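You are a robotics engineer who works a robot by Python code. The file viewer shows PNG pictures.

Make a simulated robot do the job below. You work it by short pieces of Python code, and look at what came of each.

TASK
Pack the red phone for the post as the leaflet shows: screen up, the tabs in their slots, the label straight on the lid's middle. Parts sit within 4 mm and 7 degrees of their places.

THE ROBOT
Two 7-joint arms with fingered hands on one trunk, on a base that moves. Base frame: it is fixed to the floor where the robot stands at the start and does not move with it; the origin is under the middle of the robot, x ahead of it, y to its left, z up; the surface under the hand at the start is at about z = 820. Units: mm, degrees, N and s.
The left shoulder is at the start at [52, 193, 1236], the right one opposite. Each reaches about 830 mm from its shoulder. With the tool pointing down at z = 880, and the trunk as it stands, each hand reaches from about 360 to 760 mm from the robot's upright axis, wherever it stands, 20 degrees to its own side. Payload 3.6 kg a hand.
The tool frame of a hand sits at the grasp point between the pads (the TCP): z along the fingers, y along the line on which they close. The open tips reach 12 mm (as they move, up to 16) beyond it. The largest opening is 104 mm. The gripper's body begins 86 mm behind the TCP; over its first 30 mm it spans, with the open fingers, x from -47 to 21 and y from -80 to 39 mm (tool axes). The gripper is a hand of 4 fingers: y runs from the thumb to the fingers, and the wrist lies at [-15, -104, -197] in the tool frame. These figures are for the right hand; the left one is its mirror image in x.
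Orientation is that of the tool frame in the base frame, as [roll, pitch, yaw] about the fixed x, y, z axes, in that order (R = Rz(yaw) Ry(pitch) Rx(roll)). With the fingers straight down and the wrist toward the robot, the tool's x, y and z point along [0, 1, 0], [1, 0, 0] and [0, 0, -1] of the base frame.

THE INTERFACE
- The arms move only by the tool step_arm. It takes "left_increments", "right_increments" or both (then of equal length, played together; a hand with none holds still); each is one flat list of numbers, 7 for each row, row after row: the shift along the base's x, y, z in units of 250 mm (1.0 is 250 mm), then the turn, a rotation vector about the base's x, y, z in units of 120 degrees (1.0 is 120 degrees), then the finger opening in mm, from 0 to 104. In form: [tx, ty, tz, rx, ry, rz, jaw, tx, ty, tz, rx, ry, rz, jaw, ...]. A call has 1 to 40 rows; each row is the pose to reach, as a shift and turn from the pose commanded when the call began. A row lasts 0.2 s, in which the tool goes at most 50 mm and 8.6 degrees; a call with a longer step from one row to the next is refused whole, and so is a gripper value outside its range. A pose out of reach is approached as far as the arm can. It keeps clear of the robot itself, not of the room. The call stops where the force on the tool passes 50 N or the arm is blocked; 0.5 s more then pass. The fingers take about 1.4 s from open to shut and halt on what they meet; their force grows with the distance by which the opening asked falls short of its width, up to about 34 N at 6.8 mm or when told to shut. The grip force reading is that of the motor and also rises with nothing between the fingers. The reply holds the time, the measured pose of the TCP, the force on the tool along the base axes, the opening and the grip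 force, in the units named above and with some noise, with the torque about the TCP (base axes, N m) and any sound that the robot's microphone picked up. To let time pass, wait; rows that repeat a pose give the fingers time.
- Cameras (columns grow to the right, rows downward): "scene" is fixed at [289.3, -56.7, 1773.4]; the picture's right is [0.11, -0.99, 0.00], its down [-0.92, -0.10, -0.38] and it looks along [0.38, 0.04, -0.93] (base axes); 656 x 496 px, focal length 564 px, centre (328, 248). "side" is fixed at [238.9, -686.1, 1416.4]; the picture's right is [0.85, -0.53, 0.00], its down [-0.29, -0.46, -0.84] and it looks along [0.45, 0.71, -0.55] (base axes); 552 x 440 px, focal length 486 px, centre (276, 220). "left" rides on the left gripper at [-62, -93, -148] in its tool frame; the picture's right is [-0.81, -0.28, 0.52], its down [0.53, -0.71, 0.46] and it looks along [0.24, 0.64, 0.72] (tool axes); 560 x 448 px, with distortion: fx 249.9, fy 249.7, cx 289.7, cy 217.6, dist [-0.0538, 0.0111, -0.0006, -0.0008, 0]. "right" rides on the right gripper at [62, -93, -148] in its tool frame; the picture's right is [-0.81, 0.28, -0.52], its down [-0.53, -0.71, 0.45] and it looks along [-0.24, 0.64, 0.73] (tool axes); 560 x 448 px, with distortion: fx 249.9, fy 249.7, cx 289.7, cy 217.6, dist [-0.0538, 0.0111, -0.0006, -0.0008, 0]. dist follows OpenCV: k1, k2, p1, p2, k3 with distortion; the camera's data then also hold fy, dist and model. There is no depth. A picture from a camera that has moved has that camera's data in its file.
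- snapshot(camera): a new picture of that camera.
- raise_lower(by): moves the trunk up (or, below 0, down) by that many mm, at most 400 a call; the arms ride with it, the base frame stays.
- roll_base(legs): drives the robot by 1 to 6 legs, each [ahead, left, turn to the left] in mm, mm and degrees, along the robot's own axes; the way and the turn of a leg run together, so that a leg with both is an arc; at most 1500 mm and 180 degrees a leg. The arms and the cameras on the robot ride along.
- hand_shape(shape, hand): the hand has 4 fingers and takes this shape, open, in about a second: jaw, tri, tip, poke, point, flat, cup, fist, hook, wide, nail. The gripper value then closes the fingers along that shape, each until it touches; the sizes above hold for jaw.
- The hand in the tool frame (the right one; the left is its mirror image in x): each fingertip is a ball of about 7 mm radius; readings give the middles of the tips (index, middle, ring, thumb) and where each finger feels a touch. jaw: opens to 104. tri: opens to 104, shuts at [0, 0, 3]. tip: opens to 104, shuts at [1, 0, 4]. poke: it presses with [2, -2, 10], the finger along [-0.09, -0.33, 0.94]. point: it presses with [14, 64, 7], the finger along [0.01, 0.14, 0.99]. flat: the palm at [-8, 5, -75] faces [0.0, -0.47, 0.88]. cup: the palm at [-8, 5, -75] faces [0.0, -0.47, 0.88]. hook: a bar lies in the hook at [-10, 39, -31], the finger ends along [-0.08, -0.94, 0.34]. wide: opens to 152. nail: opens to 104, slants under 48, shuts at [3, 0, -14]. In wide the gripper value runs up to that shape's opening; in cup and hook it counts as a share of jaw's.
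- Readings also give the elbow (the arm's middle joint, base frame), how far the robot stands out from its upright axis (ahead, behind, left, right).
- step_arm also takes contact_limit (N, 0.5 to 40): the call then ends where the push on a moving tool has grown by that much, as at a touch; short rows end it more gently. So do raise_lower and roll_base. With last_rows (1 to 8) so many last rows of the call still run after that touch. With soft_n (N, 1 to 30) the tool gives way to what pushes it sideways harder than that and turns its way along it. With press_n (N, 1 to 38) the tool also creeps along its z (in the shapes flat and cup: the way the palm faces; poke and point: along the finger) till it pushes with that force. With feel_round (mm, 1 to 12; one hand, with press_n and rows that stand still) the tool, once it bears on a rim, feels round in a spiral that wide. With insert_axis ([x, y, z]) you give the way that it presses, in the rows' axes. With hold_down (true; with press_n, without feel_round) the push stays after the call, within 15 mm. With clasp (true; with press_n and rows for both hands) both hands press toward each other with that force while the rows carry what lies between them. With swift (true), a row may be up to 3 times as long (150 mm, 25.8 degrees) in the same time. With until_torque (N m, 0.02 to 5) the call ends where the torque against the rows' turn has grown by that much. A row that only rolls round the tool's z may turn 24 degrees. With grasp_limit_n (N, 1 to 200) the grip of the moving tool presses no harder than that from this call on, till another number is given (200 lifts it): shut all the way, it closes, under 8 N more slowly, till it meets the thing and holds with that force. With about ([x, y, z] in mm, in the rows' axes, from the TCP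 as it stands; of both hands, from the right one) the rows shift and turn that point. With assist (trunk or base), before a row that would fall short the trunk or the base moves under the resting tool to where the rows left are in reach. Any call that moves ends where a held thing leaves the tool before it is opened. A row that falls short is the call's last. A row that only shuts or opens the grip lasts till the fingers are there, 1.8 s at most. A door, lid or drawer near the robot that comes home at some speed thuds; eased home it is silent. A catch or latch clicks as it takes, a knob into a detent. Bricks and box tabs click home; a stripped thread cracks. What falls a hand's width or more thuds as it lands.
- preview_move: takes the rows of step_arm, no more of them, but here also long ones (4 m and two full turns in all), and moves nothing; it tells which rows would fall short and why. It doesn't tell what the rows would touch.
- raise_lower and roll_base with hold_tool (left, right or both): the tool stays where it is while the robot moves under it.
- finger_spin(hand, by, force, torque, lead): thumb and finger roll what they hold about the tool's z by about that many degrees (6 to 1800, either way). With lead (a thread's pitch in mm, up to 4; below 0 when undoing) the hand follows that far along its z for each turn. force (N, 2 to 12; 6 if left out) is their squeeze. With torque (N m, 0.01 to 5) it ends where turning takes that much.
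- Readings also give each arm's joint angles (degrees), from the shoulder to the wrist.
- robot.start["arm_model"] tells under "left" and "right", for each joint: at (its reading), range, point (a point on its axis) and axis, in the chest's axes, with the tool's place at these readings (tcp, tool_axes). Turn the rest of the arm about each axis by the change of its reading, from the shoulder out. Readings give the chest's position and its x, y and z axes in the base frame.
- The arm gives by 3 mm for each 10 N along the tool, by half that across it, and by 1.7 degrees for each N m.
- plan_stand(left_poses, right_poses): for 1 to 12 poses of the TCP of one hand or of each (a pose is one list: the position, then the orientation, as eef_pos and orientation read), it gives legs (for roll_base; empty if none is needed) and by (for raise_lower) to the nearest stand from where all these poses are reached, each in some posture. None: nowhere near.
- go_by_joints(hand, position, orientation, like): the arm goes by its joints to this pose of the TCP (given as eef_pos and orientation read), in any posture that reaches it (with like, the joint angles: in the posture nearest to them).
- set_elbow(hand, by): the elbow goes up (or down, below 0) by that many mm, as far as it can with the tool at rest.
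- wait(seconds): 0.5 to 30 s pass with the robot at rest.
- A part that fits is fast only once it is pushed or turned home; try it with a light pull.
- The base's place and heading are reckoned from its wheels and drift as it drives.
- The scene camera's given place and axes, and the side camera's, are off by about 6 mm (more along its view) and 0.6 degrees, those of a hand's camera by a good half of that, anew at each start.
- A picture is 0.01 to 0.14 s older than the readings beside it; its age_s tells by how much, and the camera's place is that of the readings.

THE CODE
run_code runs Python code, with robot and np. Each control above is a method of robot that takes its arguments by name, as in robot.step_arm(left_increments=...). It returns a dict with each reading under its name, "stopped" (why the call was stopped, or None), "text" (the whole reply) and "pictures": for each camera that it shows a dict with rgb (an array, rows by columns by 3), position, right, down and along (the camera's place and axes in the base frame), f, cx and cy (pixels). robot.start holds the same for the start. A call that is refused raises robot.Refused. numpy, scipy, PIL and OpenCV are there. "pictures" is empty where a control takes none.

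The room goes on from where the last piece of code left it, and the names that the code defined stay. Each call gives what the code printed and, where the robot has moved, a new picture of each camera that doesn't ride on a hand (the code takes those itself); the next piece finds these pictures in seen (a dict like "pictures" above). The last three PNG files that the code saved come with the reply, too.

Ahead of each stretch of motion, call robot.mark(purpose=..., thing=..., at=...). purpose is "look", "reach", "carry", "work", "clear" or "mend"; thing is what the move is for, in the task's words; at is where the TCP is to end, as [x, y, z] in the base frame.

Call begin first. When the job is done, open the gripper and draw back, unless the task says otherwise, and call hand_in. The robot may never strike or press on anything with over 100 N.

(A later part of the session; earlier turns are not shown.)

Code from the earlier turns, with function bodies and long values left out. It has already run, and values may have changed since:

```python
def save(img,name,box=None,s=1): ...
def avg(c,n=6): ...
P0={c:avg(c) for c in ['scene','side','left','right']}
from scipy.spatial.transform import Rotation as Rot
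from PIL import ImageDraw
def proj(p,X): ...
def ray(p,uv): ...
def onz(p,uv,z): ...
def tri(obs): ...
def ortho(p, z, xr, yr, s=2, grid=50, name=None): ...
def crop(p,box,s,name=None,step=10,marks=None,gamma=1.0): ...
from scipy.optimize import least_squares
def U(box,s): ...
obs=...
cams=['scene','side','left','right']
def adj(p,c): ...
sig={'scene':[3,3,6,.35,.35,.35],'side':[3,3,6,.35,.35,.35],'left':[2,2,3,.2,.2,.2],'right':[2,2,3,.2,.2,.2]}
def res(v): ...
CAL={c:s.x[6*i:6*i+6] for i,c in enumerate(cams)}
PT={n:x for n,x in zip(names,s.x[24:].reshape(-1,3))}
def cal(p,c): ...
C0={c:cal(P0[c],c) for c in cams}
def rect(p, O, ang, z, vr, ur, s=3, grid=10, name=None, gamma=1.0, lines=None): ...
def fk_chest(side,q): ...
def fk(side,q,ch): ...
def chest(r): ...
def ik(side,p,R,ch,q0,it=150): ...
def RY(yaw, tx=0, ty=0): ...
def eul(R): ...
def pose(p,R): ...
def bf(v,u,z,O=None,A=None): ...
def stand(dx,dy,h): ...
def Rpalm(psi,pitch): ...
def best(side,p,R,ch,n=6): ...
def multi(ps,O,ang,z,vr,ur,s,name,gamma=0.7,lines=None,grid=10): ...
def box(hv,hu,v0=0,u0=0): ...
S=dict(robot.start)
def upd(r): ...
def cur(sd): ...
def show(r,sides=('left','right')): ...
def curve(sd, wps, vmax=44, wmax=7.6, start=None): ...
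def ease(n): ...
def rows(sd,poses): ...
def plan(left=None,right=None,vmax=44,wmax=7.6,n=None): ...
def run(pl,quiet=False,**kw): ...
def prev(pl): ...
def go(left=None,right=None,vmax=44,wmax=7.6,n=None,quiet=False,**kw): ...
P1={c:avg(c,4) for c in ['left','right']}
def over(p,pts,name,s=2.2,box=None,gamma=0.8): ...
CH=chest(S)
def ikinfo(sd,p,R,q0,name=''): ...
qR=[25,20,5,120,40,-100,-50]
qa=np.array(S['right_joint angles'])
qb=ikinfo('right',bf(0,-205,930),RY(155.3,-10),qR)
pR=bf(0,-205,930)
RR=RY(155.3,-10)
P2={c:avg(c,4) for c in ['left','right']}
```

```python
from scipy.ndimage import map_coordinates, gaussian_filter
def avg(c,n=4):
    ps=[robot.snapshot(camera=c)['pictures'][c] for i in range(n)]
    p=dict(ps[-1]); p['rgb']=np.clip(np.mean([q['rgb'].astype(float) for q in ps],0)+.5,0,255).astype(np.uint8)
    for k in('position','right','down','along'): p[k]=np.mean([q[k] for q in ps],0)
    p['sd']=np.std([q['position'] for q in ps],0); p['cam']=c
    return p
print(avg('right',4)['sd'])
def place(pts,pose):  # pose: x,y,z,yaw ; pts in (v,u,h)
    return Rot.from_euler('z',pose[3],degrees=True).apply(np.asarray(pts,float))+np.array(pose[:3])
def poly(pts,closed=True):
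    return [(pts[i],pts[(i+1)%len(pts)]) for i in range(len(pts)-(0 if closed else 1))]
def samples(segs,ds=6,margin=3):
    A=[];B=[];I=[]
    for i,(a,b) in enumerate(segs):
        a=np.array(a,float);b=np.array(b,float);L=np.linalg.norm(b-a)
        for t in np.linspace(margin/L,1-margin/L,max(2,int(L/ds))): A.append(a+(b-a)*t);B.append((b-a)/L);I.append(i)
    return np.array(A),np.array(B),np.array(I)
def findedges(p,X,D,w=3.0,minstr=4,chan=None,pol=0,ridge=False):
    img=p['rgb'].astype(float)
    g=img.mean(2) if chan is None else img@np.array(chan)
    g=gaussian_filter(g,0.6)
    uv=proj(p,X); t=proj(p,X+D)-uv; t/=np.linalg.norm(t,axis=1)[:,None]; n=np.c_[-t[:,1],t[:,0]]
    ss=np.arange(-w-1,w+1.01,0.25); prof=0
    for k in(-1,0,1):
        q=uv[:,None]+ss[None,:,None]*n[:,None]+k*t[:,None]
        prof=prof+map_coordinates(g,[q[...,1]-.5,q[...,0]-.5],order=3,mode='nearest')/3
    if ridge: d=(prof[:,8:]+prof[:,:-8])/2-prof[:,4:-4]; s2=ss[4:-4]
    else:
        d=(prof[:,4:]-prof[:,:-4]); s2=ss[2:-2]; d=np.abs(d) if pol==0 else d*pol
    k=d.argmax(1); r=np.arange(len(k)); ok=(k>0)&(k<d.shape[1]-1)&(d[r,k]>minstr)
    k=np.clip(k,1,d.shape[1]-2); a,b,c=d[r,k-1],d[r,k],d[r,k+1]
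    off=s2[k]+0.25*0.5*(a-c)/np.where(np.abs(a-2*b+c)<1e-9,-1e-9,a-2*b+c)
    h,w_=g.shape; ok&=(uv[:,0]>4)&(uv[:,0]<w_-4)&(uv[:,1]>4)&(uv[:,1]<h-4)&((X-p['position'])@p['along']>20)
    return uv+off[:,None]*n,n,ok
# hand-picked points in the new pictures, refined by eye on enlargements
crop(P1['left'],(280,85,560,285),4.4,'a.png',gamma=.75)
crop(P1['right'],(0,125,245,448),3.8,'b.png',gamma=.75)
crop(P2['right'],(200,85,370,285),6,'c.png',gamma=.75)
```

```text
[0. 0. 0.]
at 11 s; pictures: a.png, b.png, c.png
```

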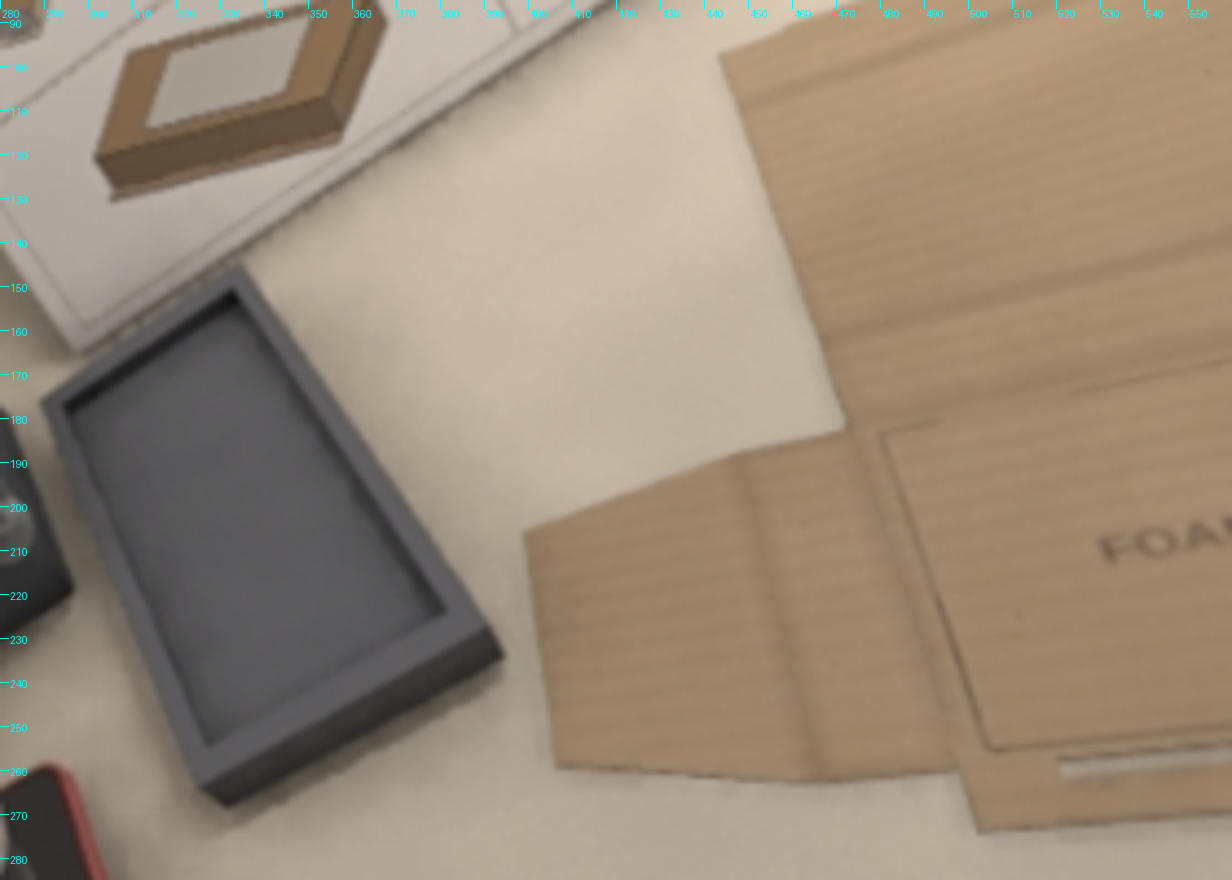

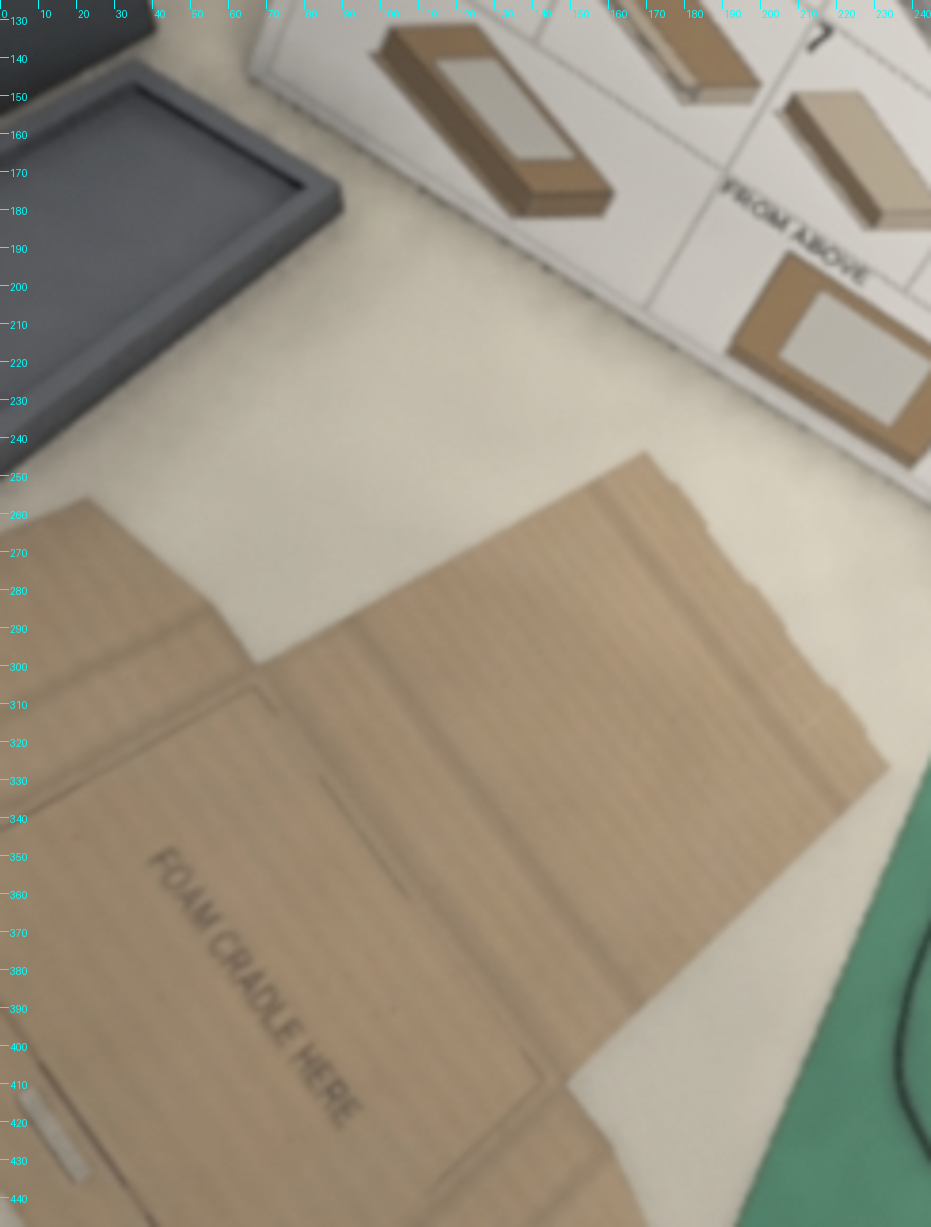

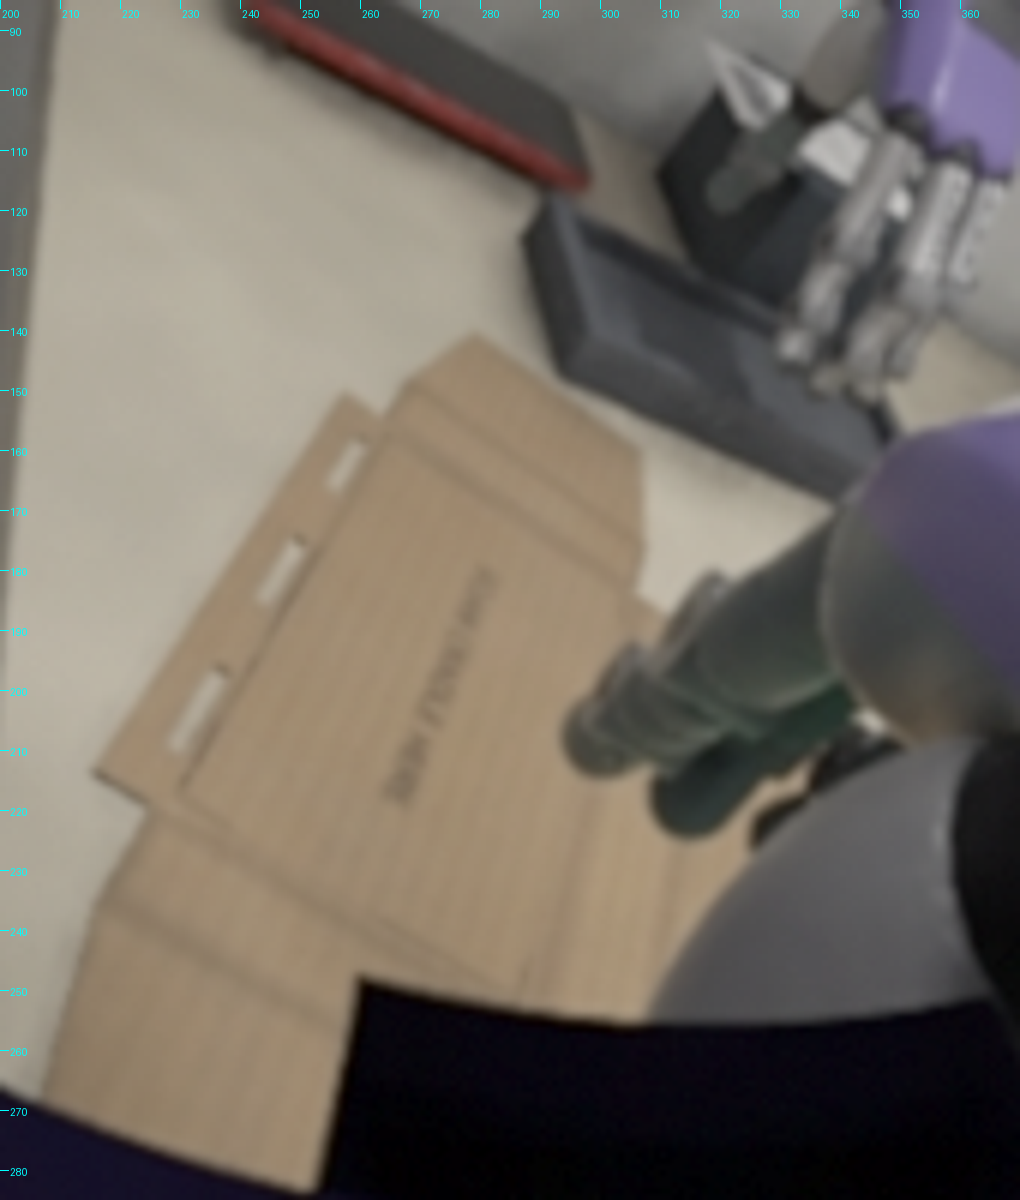

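```python
PIC={}
for c in cams: PIC[c+'0']=dict(P0[c],cam=c,old=True)
PIC['left1']=dict(P1['left'],cam='left'); PIC['right1']=dict(P1['right'],cam='right'); PIC['right2']=dict(P2['right'],cam='right')
OBS={n:{c+'0':uv for c,uv in o.items()} for n,o in obs.items()}
a=U((280,85),4.4); b=U((0,125),3.8); c_=U((200,85),6)
def add(pic,f,d):
    for n,xy in d.items(): OBS.setdefault(n,{})[pic]=f(*xy)
add('left1',a,dict(b_flapL_f=(557,767),b_flapL_b=(523,534),b_inLb=(846,429),b_lipL=(979,833),b_inLf=(958,768),b_lidL=(719,54),b_prLf=(992,751),b_prLb=(881,433),
    foam_t_nl=(200,781),foam_t_nr=(487,621),foam_t_fl=(39,402),foam_t_fr=(239,262),foam_b_nr=(505,657),foam_b_nl=(228,809),pock_fl=(62,407),pock_fr=(233,288),pock_nr=(447,611),pock_nl=(211,746),prn_b_nr=(75,591)))
add('right1',b,dict(b_flapL_b=(89,496),b_inLb=(257,663),b_lidL=(646,450),b_lidR=(892,766),b_inRb=(566,1085),b_prLb=(253,686),b_prRb=(544,1079),foam_t_fl=(135,57),foam_t_fr=(341,184),pock_fl=(135,82),pock_fr=(308,187)))
add('right2',c_,dict(b_flapL_f=(476,332),b_flapL_b=(640,450),b_inLb=(636,592),b_lipL=(345,391),b_inLf=(381,413),b_lipR=(93,769),b_inRf=(148,802),b_prRf=(180,793),foam_t_nl=(551,189),foam_b_nl=(518,238),foam_b_nr=(555,376),lab_nl=(703,37)))
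def shiftcam(p,o):
    q=dict(p); R=Rot.from_euler('z',o[2],degrees=True).as_matrix(); c=np.array([620,-100,0])
    q['position']=R@(p['position']-c)+c+[o[0],o[1],0]
    for k in('right','down','along'): q[k]=R@p[k]
    return q
def BA_run():
    global CAL,PT,ODO,CP
    names=list(OBS); pics=list(PIC); hp=[k for k in pics if PIC[k]['cam'] in('left','right')]
    X0=np.array([PT[n] if n in PT else tri([(PIC[k],uv) for k,uv in OBS[n].items()])[0] for n in names])
    n0=27+6*len(hp)
    def camsof(v):
        C={}
        for k in pics:
            p=PIC[k]; i=cams.index(p['cam']); e=v[6*i:6*i+6].copy()
            if k in hp: j=hp.index(k); e=e+v[27+6*j:33+6*j]
            q=adj(p,e)
            C[k]=shiftcam(q,v[24:27]) if p.get('old') else q
        return C
    idx={k:[i for i,n in enumerate(names) if k in OBS[n]] for k in pics}
    uvs={k:np.array([OBS[names[i]][k] for i in idx[k]]) for k in pics}
    ib=[i for i,n in enumerate(names) if n.startswith('b_')]
    def res(v):
        C=camsof(v); X=v[n0:].reshape(-1,3); r=[]
        for k in pics: r.append(((proj(C[k],X[idx[k]])-uvs[k])/0.35).ravel())
        for i,c in enumerate(cams): r.append(v[6*i:6*i+6]/np.array(sig[c]))
        r.append(v[24:27]/np.array([4,4,.4]))
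        r.append((v[27:n0].reshape(-1,6)/np.array([.4,.4,.4,.08,.08,.08])).ravel())
        r.append((X[ib,2]-X[ib,2].mean())/0.3)
        return np.concatenate(r)
    s=least_squares(res,np.r_[np.zeros(n0),X0.ravel()],loss='soft_l1',x_scale='jac')
    CAL={c:s.x[6*i:6*i+6] for i,c in enumerate(cams)}; ODO=s.x[24:27]; CP=camsof(s.x)
    PT={n:x for n,x in zip(names,s.x[n0:].reshape(-1,3))}
    cov=np.linalg.inv(s.jac.T@s.jac); sd=np.sqrt(np.diag(cov))
    for i,c in enumerate(cams): print(c,CAL[c].round(2),sd[6*i:6*i+6].round(2))
    print('odo',ODO.round(2),sd[24:27].round(2),'pt sd',sd[n0:n0+3].round(2))
    for k in pics: print(k,'rms',np.sqrt(((proj(CP[k],s.x[n0:].reshape(-1,3)[idx[k]])-uvs[k])**2).mean()).round(2))
BA_run()
def cal(p,c=None):
    c=c or p['cam']; q=adj(p,CAL[c])
    return shiftcam(q,ODO) if c in('scene','side') else q
for n in PT: print(n,PT[n].round(1))
```

```text
scene [ 1.48 -0.96 -4.38 -0.12  0.22  0.24] [2.83 2.64 3.11 0.16 0.18 0.15]
side [ 0.3  -0.98  7.87 -0.02 -0.15  0.1 ] [2.02 2.17 2.58 0.12 0.15 0.14]
left [ 1.41  1.95 -1.01  0.05 -0.09  0.08] [1.8  2.11 1.75 0.13 0.15 0.14]
right [ 0.1   0.53 -2.4  -0.08 -0.3   0.36] [1.43 1.29 1.76 0.12 0.14 0.15]
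odo [-0.89 -0.4  -0.17] [1.02 0.95 0.1 ] pt sd [1.57 2.19 2.17]
scene0 rms 0.29
side0 rms 0.22
left0 rms 0.21
right0 rms 0.26
left1 rms 0.27
right1 rms 0.17
right2 rms 0.31
b_flapL_f [629.3  20.2 819.7]
b_flapL_b [697.4 -10.7 819.7]
b_inLb [671.7 -95.1 819.5]
b_inLf [581.9 -53.8 819.8]
b_lipL [568.7 -48.  819.6]
b_lipR [ 488.5 -221.5  819.6]
b_inRf [ 500.8 -228.2  819.7]
b_flapR_f [ 475.5 -312.5  819.8]
b_flapR_b [ 543.3 -343.7  819.7]
b_inRb [ 591.1 -269.6  819.7]
b_lidL [ 819.2 -164.1  819.8]
b_lidR [ 739.3 -337.3  819.6]
b_prLf [582.5 -61.9 819.8]
b_prRf [ 508.  -223.6  819.7]
b_prLb [664.9 -99.7 819.7]
b_prRb [ 590.3 -261.5  819.7]
lab_nl [742.6 225.1 892.1]
lab_nr [740.1 147.  892.4]
lab_fl [856.3 222.1 894.9]
lab_fr [855.3 144.6 894.5]
foam_t_nl [667.1 108.2 841.8]
foam_t_nr [666.   14.4 841. ]
foam_t_fl [851.2 104.2 842.4]
foam_t_fr [849.5   9.7 841. ]
foam_b_nr [664.9  14.6 819. ]
foam_b_nl [667.1 108.8 818.9]
pock_fl [842.8  97.2 839.9]
pock_fr [839.9  17.5 841.3]
pock_nl [675.9 100.1 842. ]
pock_nr [674.   21.8 842.7]
prn_b_nr [774.1 126.5 821. ]
prn_t_fl [883.4 241.8 891.2]
ph_cam [698.7 185.6 839.4]
at 11 s; pictures: none, as the robot has not moved
```

```python
r=go(left=[([736,59.7,834.5],RY(-1.3),104)],vmax=15,contact_limit=6)
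if not r['stopped']:
    p,R=cur('left')
    r=run({'left':[(p,R,0)]},grasp_limit_n=10)
```

```text
t 13.6 stopped None
  left [735.4, 59.0, 835.5] [179.7, -0.4, -1.1] F [1.3, 0.1, 0.0] M [0.02, 0.0, -0.03] w 103.9 0.0 
     q [61.7, 16.8, -16.1, 59.6, 60.4, -92.7, -83.2] elb [462.9, 176.8, 1024.7] tips [[-5.6, 59.2, 3.2], [11.5, 58.6, 4.4], [27.9, 59.9, -0.3], [1.1, -60.3, 2.1]]
  > left_touch: [[-6.3, 47.0, -8.3], -, -, [-1.1, -48.0, -8.9]]
  > left joints allow a turn about the tool's z of: [30.0, -220.0]
t 14.3 stopped None
  left [735.1, 59.3, 835.3] [179.7, -0.3, -1.1] F [0.7, -0.2, -0.2] M [-0.03, -0.01, 0.01] w 94.5 7.7 
     q [61.7, 16.8, -16.1, 59.6, 60.5, -92.7, -83.2] elb [462.4, 177.1, 1028.0] tips [[-5.6, 59.2, 3.2], [10.8, 54.4, 4.0], [28.2, 52.7, -0.1], [0.3, -57.1, 2.5]]
  > left_mean force: [0.16, -0.16, 0.62]
  > left_touch: [[-6.6, 48.1, -8.3], [10.7, 47.5, 3.8], [27.8, 47.8, -0.8], [0.0, -48.2, -8.9]]
  > right_mean force: [-0.09, -0.3, 0.36]
  > left joints allow a turn about the tool's z of: [30.0, -220.0]
at 14 s; pictures: scene, side
```

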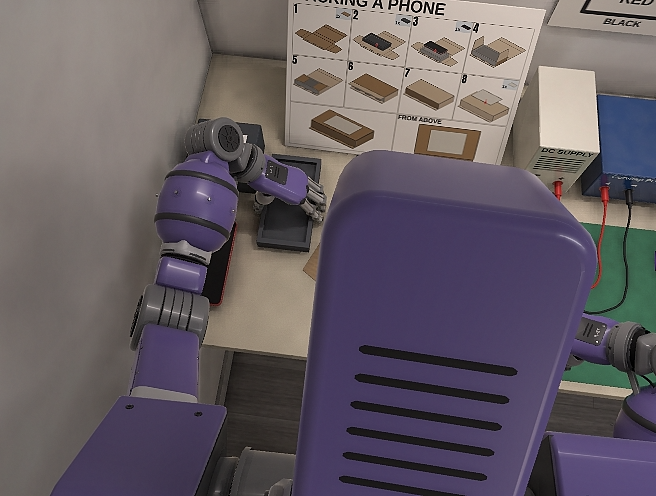

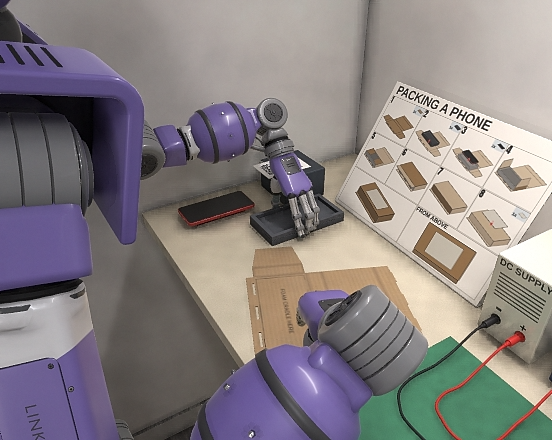

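```python
BO=np.array([586.4,-161.7]); BA=-24.85
tgt=bf(0,-23.2,836.7)
robot.mark(purpose='carry',thing='foam cradle',at=[float(x) for x in tgt])
p,R=cur('left')
r=go(left=[(p+[-2,-2,30],R,0),([690,-15,885],RY(20),0),(bf(0,-20,875),RY(90+BA),0),(bf(0,-23.2,849),RY(90+BA),0)],vmax=40,wmax=7)
P3={c:avg(c,4) for c in ['left','right','side']}
crop(P3['left'],(0,0,560,448),2.2,'a.png',step=20,gamma=.75)
crop(P3['right'],(190,90,370,290),5.5,'b.png',gamma=.75)
```

```text
t 17.4 stopped None
  left [577.7, -182.5, 849.5] [-179.9, 0.1, 65.4] F [0.1, 0.9, 0.2] M [0.06, -0.01, 0.01] w 95.1 10.0 
     q [38.3, 6.7, -54.2, 113.4, -1.4, -86.2, 32.6] elb [351.5, 106.5, 943.6] tips [[-5.4, 56.8, 3.0], [10.8, 54.4, 4.0], [27.6, 53.6, 0.0], [-1.5, -53.8, 3.2]]
  > left_touch: [[-6.5, 48.9, -5.9], [10.7, 48.8, 3.9], [26.7, 48.8, -0.3], [-1.3, -47.5, -7.8]]
  > left joints allow a turn about the tool's z of: [220.0, -60.0]
at 17 s; pictures: scene, side, a.png, b.png
```

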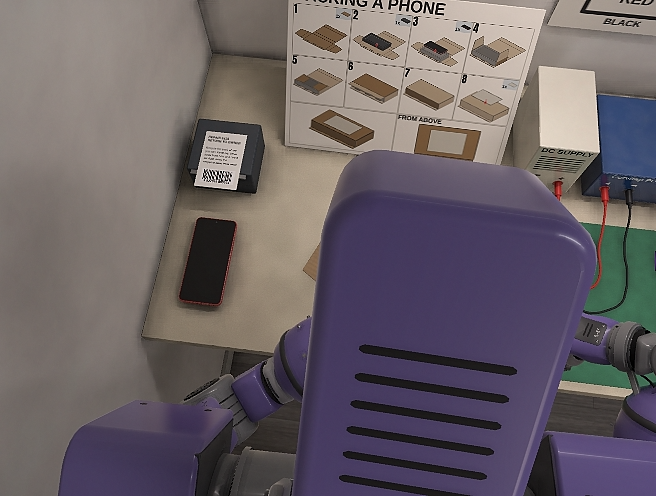

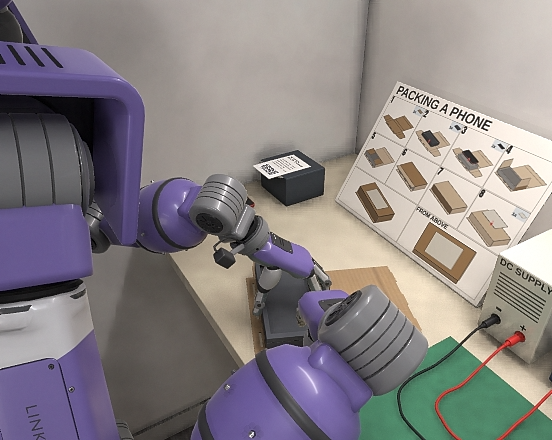

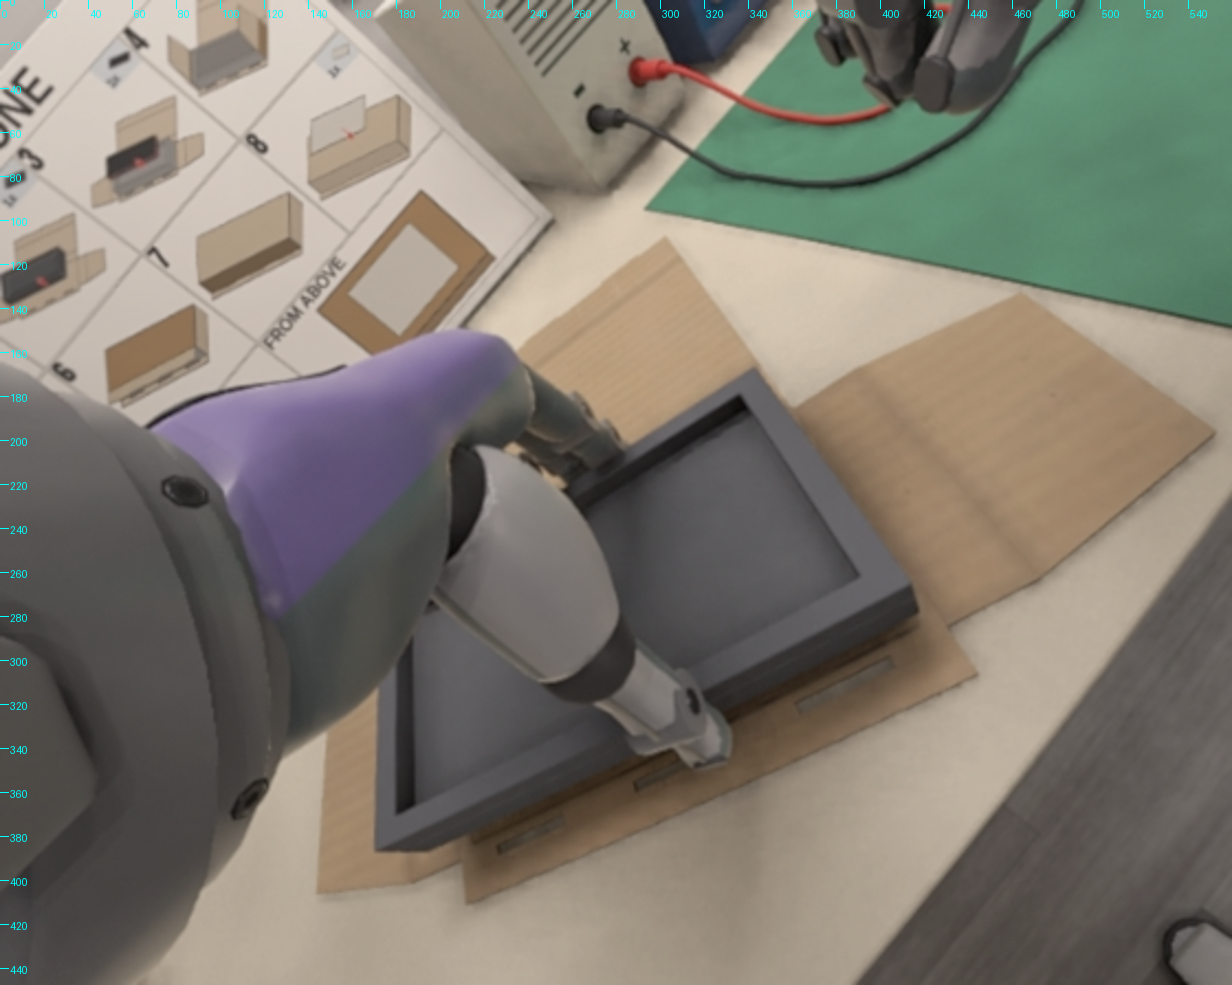

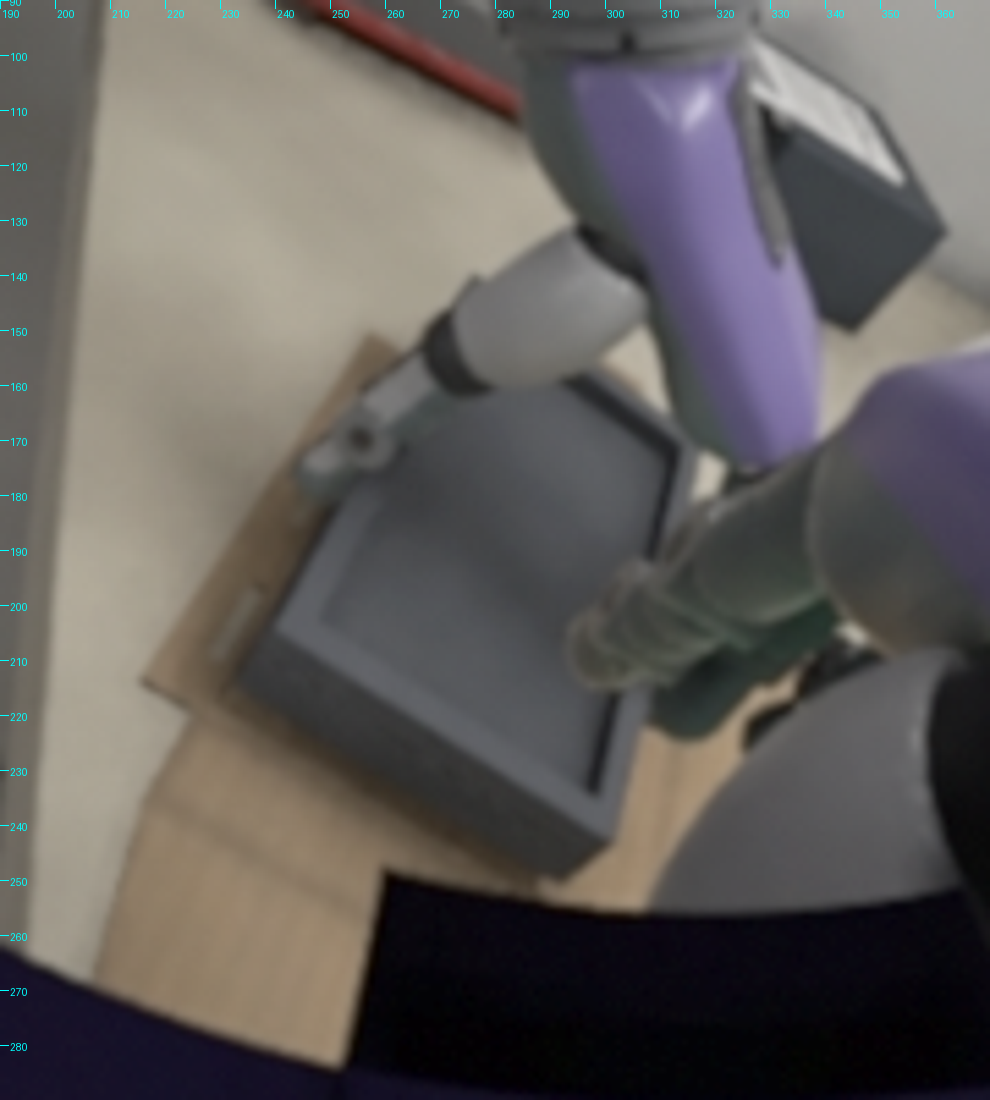

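```python
crop(P3['left'],(280,95,560,335),4.5,'a.png',gamma=.7)
crop(P3['left'],(130,290,330,420),6,'b.png',gamma=.7)
```

```text
at 17 s; pictures: a.png, b.png
```

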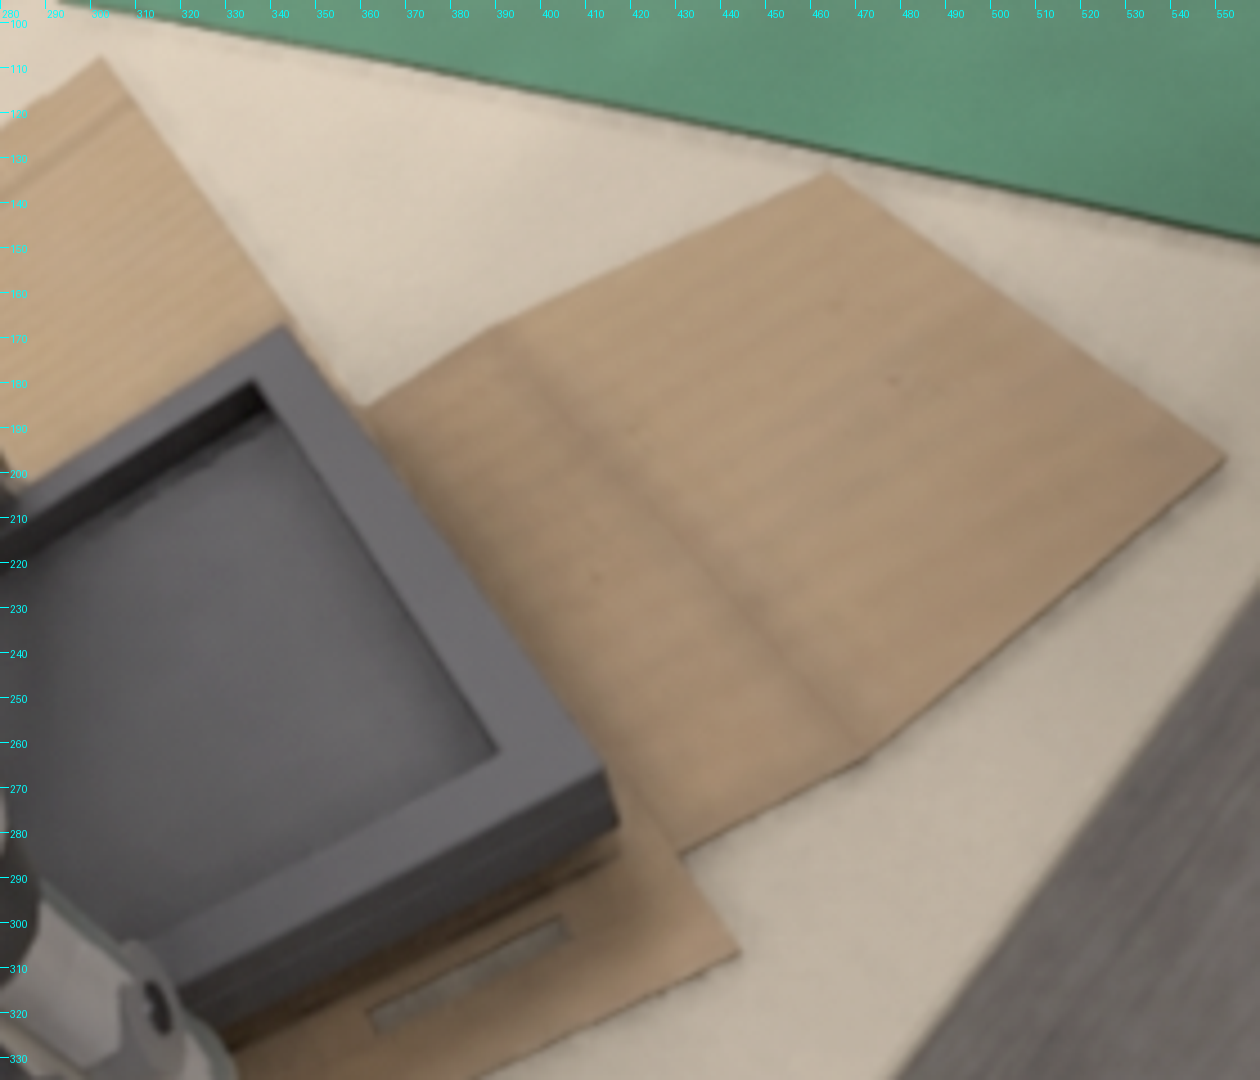

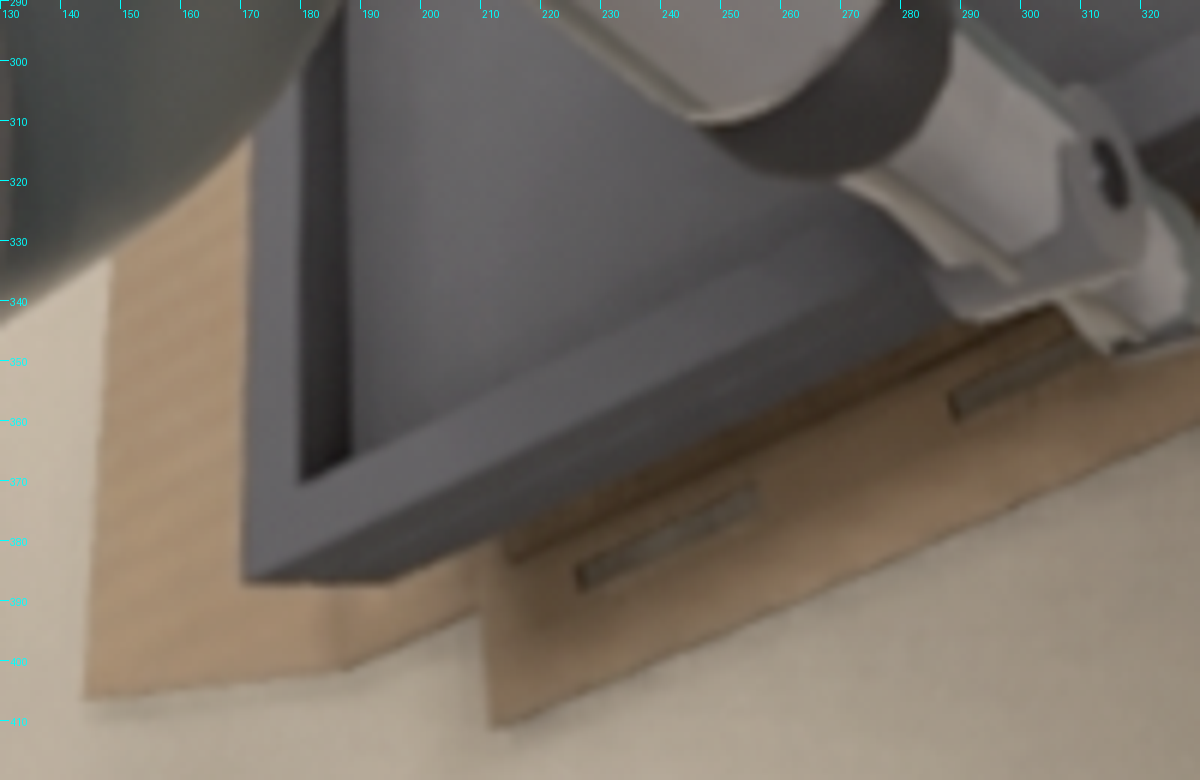

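```python
PIC['left3']=P3['left']; PIC['right3']=P3['right']
a=U((280,95),4.5); b=U((130,290),6); c_=U((190,90),5.5)
add('left3',a,dict(b_lidR=(102,55),b_flapR_b=(830,171),b_flapR_f=(1228,456),b_inRf=(680,852),b_lipR=(742,952),b_inRb=(362,406),b_prRf=(622,851)))
add('left3',b,dict(b_flapL_f=(83,697),b_lipL=(491,728),b_inLf=(481,607),b_prLf=(513,561)))
add('right3',c_,dict(b_lipR=(139,680),b_inRf=(190,710),b_lipL=(372,333)))
BA_run()
BM=dict(b_flapL_f=(-37.5,183.5),b_flapL_b=(37.5,183.5),b_inLb=(49.7,95.5),b_inLf=(-49.7,95.5),b_lipL=(-63.9,95.5),b_lipR=(-63.9,-95.5),b_inRf=(-49.7,-95.5),b_flapR_f=(-37.5,-183.5),b_flapR_b=(37.5,-183.5),b_inRb=(49.7,-95.5),b_lidL=(213,95.5),b_lidR=(213,-95.5),b_prLf=(-45.4,89.3),b_prRf=(-45.4,-89.3),b_prLb=(45.4,89.3),b_prRb=(45.4,-89.3))
s=least_squares(lambda v:np.concatenate([place([[*BM[n],0]],v)[0]-PT[n] for n in BM]),[586,-161,820,-25]); print('blank',s.x.round(2),np.abs(s.fun).max())
BO=s.x[:2].copy(); BA=s.x[3]; ZB=s.x[2]
def tob(X):
    a=np.radians(BA); d=np.asarray(X,float)-[BO[0],BO[1],0]
    return np.stack([d[...,0]*np.cos(a)+d[...,1]*np.sin(a),-d[...,0]*np.sin(a)+d[...,1]*np.cos(a),d[...,2]],-1)
for n in BM: print(n,tob(PT[n]).round(1),end='; ')
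hv,hu,pv,pu,H=47.3,92.3,39.4,83.7,22.3
fo=[('left3',a(282,322),(hv,-hu,H)),('left3',a(605,764),(-hv,-hu,H)),('left3',a(621,824),(-hv,-hu,0)),('left3',a(254,377),(pv,-pu,H)),('left3',a(500,750),(-pv,-pu,H)),
    ('left3',b(241,581),(-hv,hu,H)),('left3',b(301,485),(-pv,pu,H)),('left3',b(390,584),(-hv,hu,0)),
    ('right3',c_(272,625),(-hv,-hu,H)),('right3',c_(612,842),(hv,-hu,H)),('right3',c_(598,798),(pv,-pu,H)),('right3',c_(677,453),(pv,pu,H)),('right3',c_(563,882),(hv,-hu,0))]
def fit6(ob,x0,cp):
    def f(v):
        R=Rot.from_euler('xyz',v[3:6],degrees=True)
        return np.concatenate([proj(cp[k],R.apply(m)+v[:3])-uv for k,uv,m in ob])
    s=least_squares(f,x0,loss='soft_l1',f_scale=.5); return s
s=fit6(fo,[586,-161,833,0,0,-25],CP); print('\nfoam',s.x.round(2),tob(s.x[:3]).round(2),s.fun.round(1))
s=fit6(fo[:8],[586,-161,833,0,0,-25],CP); print('foam left only',s.x.round(2),tob(s.x[:3]).round(2),s.fun.round(1))
```

```text
scene [ 0.91 -0.94 -6.57 -0.14  0.17  0.17] [2.56 2.63 2.41 0.15 0.15 0.12]
side [ 0.39 -1.09  6.53 -0.04 -0.22  0.06] [1.95 2.13 2.28 0.11 0.13 0.12]
left [ 0.39  4.22 -1.05  0.03 -0.07 -0.01] [1.1  1.53 1.49 0.1  0.12 0.1 ]
right [-0.69  0.39 -3.11 -0.05 -0.35  0.29] [1.33 1.13 1.58 0.1  0.13 0.12]
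odo [-1.57 -0.54 -0.18] [0.78 0.83 0.1 ] pt sd [1.14 1.36 1.97]
scene0 rms 0.29
side0 rms 0.22
left0 rms 0.2
right0 rms 0.27
left1 rms 0.28
right1 rms 0.18
right2 rms 0.32
left3 rms 0.16
right3 rms 0.31
blank [ 585.54 -160.78  818.43  -24.73] 0.9432070641305614
b_flapL_f [-37.4 183.7 818.5]; b_flapL_b [ 37.5 184.1 818.4]; b_inLb [ 49.7  96.5 818.3]; b_inLf [-49.4  96.2 818.4]; b_lipL [-63.9  96.1 818.3]; b_lipR [-64.1 -95.7 818.3]; b_inRf [-49.7 -96.5 818.5]; b_flapR_f [ -37.5 -183.8  818.5]; b_flapR_b [  37.3 -184.   818.5]; b_inRb [ 49.8 -96.4 818.5]; b_lidL [213.   95.7 818.5]; b_lidR [213.2 -95.7 818.4]; b_prLf [-45.7  89.2 818.5]; b_prRf [-45.6 -89.8 818.5]; b_prLb [ 45.4  89.4 818.4]; b_prRb [ 45.6 -89.3 818.5]; 
foam [ 587.05 -160.23  832.51    2.08    1.27  -24.29] [  1.13   1.13 832.51] [ 0.1  0.3 -1.1  0.4 -0.1 -0.3  1.  -0.   0.5 -0.5  1.1  0.2 -0.4  0.1
 -0.  -0.2  0.9 -0.2  0.4 -0.4 -0.7 -0.   0.4 -1.4 -0.3  0. ]
foam left only [ 586.82 -160.14  832.82    1.78    1.52  -24.41] [  0.89   1.11 832.82] [ 0.1  0.1 -1.3  0.5 -0.  -0.1  0.8 -0.2  0.2 -0.4  0.9  0.2 -0.6  0.2
 -0.1 -0.1]
at 17 s; pictures: none, as the robot has not moved
```

```python
def ev(): return np.array([np.cos(np.radians(BA)),np.sin(np.radians(BA)),0])
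def eu(): return np.array([-np.sin(np.radians(BA)),np.cos(np.radians(BA)),0])
def rz(a): return Rot.from_euler('z',a,degrees=True).as_matrix()
p,R=cur('left'); p1=p-1.4*ev()-0.8*eu(); R1=rz(-0.4)@R
r=run({'left':[(p1+[0,0,-dz],R1,0) for dz in (4,8,10.5,12.5,14.5,16.5)]},contact_limit=3)
P4=avg('left',3)
```

```text
t 18.9 stopped stopped in row 5 (left hand): the force on the tool changed by as much as was asked; the commanded pose now lies on the row's line, as far along as the tool got
  left [575.2, -183.5, 839.3] [-180.0, 0.1, 64.7] F [0.6, 0.6, 1.5] M [-0.07, -0.07, 0.01] w 94.4 10.1 
     q [37.3, 7.3, -54.5, 112.5, -1.7, -83.8, 32.5] elb [347.6, 112.9, 942.0] tips [[-5.7, 58.2, 2.8], [10.8, 54.4, 4.0], [27.6, 53.6, 0.0], [0.1, -52.7, 3.2]]
  > left_touch: [[-6.2, 49.3, -6.9], [10.9, 49.8, 3.4], [28.4, 49.6, -0.1], [-1.1, -46.8, -7.8]]
  > left joints allow a turn about the tool's z of: [220.0, -50.0]
  > stopped in row 5 (left hand): the force on the tool changed by as much as was asked; the commanded pose now lies on the row's line, as far along as the tool got
at 19 s; pictures: scene, side
```

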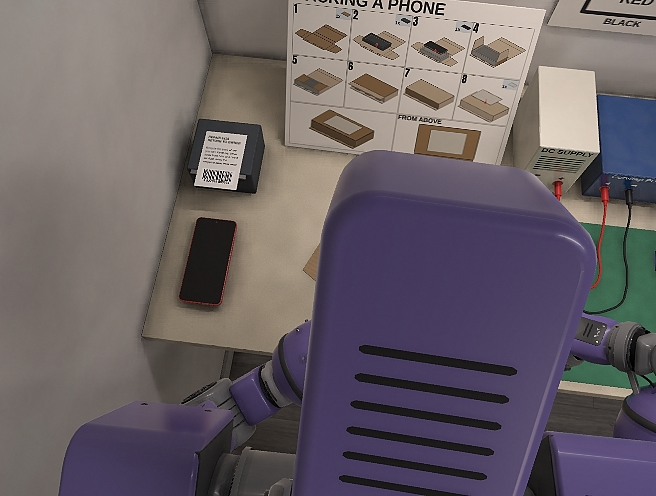

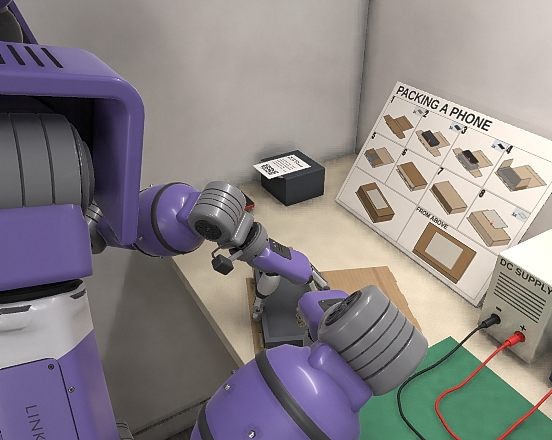

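```python
def draw(p,segs,name,box=None,s=2.2,pts=None,gamma=.7):
    h,w=p['rgb'].shape[:2]; box=box or (0,0,w,h)
    im=crop(p,box,s,None,step=20,gamma=gamma,marks=pts); d=ImageDraw.Draw(im,'RGBA')
    for a,b in segs:
        X=np.linspace(a,b,12); uv=(proj(p,X)-box[:2])*s
        d.line([tuple(x) for x in uv],fill=(0,255,0,150))
    im.save(name)
def T6(v,m): return Rot.from_euler('xyz',v[3:6],degrees=True).apply(np.asarray(m,float))+v[:3]
def efit(ps,segs,x0,free,w=(4,2,1.5),ds=4,chan=None,prior=None,minstr=4,verbose=True):
    # ps: list of calibrated pictures; segs: list of lists of model segments, one list per picture
    x=np.array(x0,float); free=list(free)
    for ww in w:
        data=[]
        for p,sg in zip(ps,segs):
            A,B,I=samples(sg,ds); X=T6(x,A); D=Rot.from_euler('xyz',x[3:6],degrees=True).apply(B)
            e,n,ok=findedges(p,X,D,ww,minstr,chan); data.append((p,A[ok],e[ok],n[ok],I[ok]))
        def f(y):
            z=x.copy(); z[free]=y
            r=[((proj(p,T6(z,A))-e)*n).sum(1)/0.4 for p,A,e,n,I in data]
            if prior is not None: r.append((z-np.array(x0))[free]/np.array(prior)[free])
            return np.concatenate(r)
        s=least_squares(f,x[free],loss='cauchy'); x[free]=s.x
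    if verbose:
        for p,A,e,n,I in data:
            r=((proj(p,T6(x,A))-e)*n).sum(1); print('   seg res',[(int(i),int((I==i).sum()),round(float(np.median(r[I==i])),1)) for i in np.unique(I)])
    return x,[d[2] for d in data]
def P3d(l,z=0): return [(a,b,z) for a,b in l]
blank_vis=poly(P3d([(49.7,-123),(37.5,-183.8),(-37.5,-183.8),(-49.7,-123.4),(-49.7,-96)]),False)+poly(P3d([(-49.7,-95.8),(-64,-95.8),(-64,-40)]),False)+poly(P3d([(-64,0),(-64,95.8),(-49.7,95.8)]),False)+poly(P3d([(-49.7,123.4),(-37.5,183.8),(10,183.8)]),False)+poly(P3d([(100,-95.8),(213,-95.8)]),False)
foam_vis=poly(P3d([(hv,-30),(hv,-hu),(-hv,-hu),(-hv,-45)],H),False)+poly(P3d([(pv,-20),(pv,-pu),(-pv,-pu)],H),False)+poly(P3d([(-hv,15),(-hv,hu),(0,hu)],H),False)+poly(P3d([(-5,pu),(-pv,pu),(-pv,60)],H),False)+[((-hv,-hu,0),(-hv,-45,0)),((-hv,hu,H),(-hv,hu,0)),((-hv,-hu,H),(-hv,-hu,0))]
q=cal(P4)
xb,eb=efit([q],[blank_vis],[*BO,ZB,0,0,BA],[0,1,2,5]); print('blank',xb.round(2))
xf,ef=efit([q],[foam_vis],[*BO,ZB+1,0,0,BA],range(6)); print('foam',xf.round(2))
def rel(xa,xb_): 
    d=rz(-xb_[5])@(xa[:3]-xb_[:3]); return d.round(2),round(xa[5]-xb_[5],2)
print('foam rel. blank',rel(xf,xb))
draw(q,[(T6(xb,a),T6(xb,b)) for a,b in blank_vis]+[(T6(xf,a),T6(xf,b)) for a,b in foam_vis],'a.png',(120,90,560,430),2.9)
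```

```text
seg res [(0, 15, 0.4), (1, 18, 0.0), (2, 14, -0.0), (3, 6, -0.1), (4, 3, -0.2), (5, 13, 0.2), (6, 23, 0.2), (7, 3, -0.0), (8, 15, -0.6), (9, 11, -0.1), (10, 28, 0.0)]
blank [ 583.74 -160.27  817.95    0.      0.    -24.71]
   seg res [(0, 14, -0.2), (1, 11, 0.6), (2, 11, -0.0), (3, 13, 0.2), (4, 19, -0.3), (5, 19, -0.0), (6, 11, 0.2), (7, 8, 1.2), (8, 5, -0.3), (9, 2, 0.2), (10, 5, 0.3), (11, 5, 0.7)]
foam [ 583.02 -160.54  821.4    -0.85    1.42  -25.1 ]
foam rel. blank (array([-0.55, -0.54,  3.44]), np.float64(-0.39))
at 19 s; pictures: a.png
```

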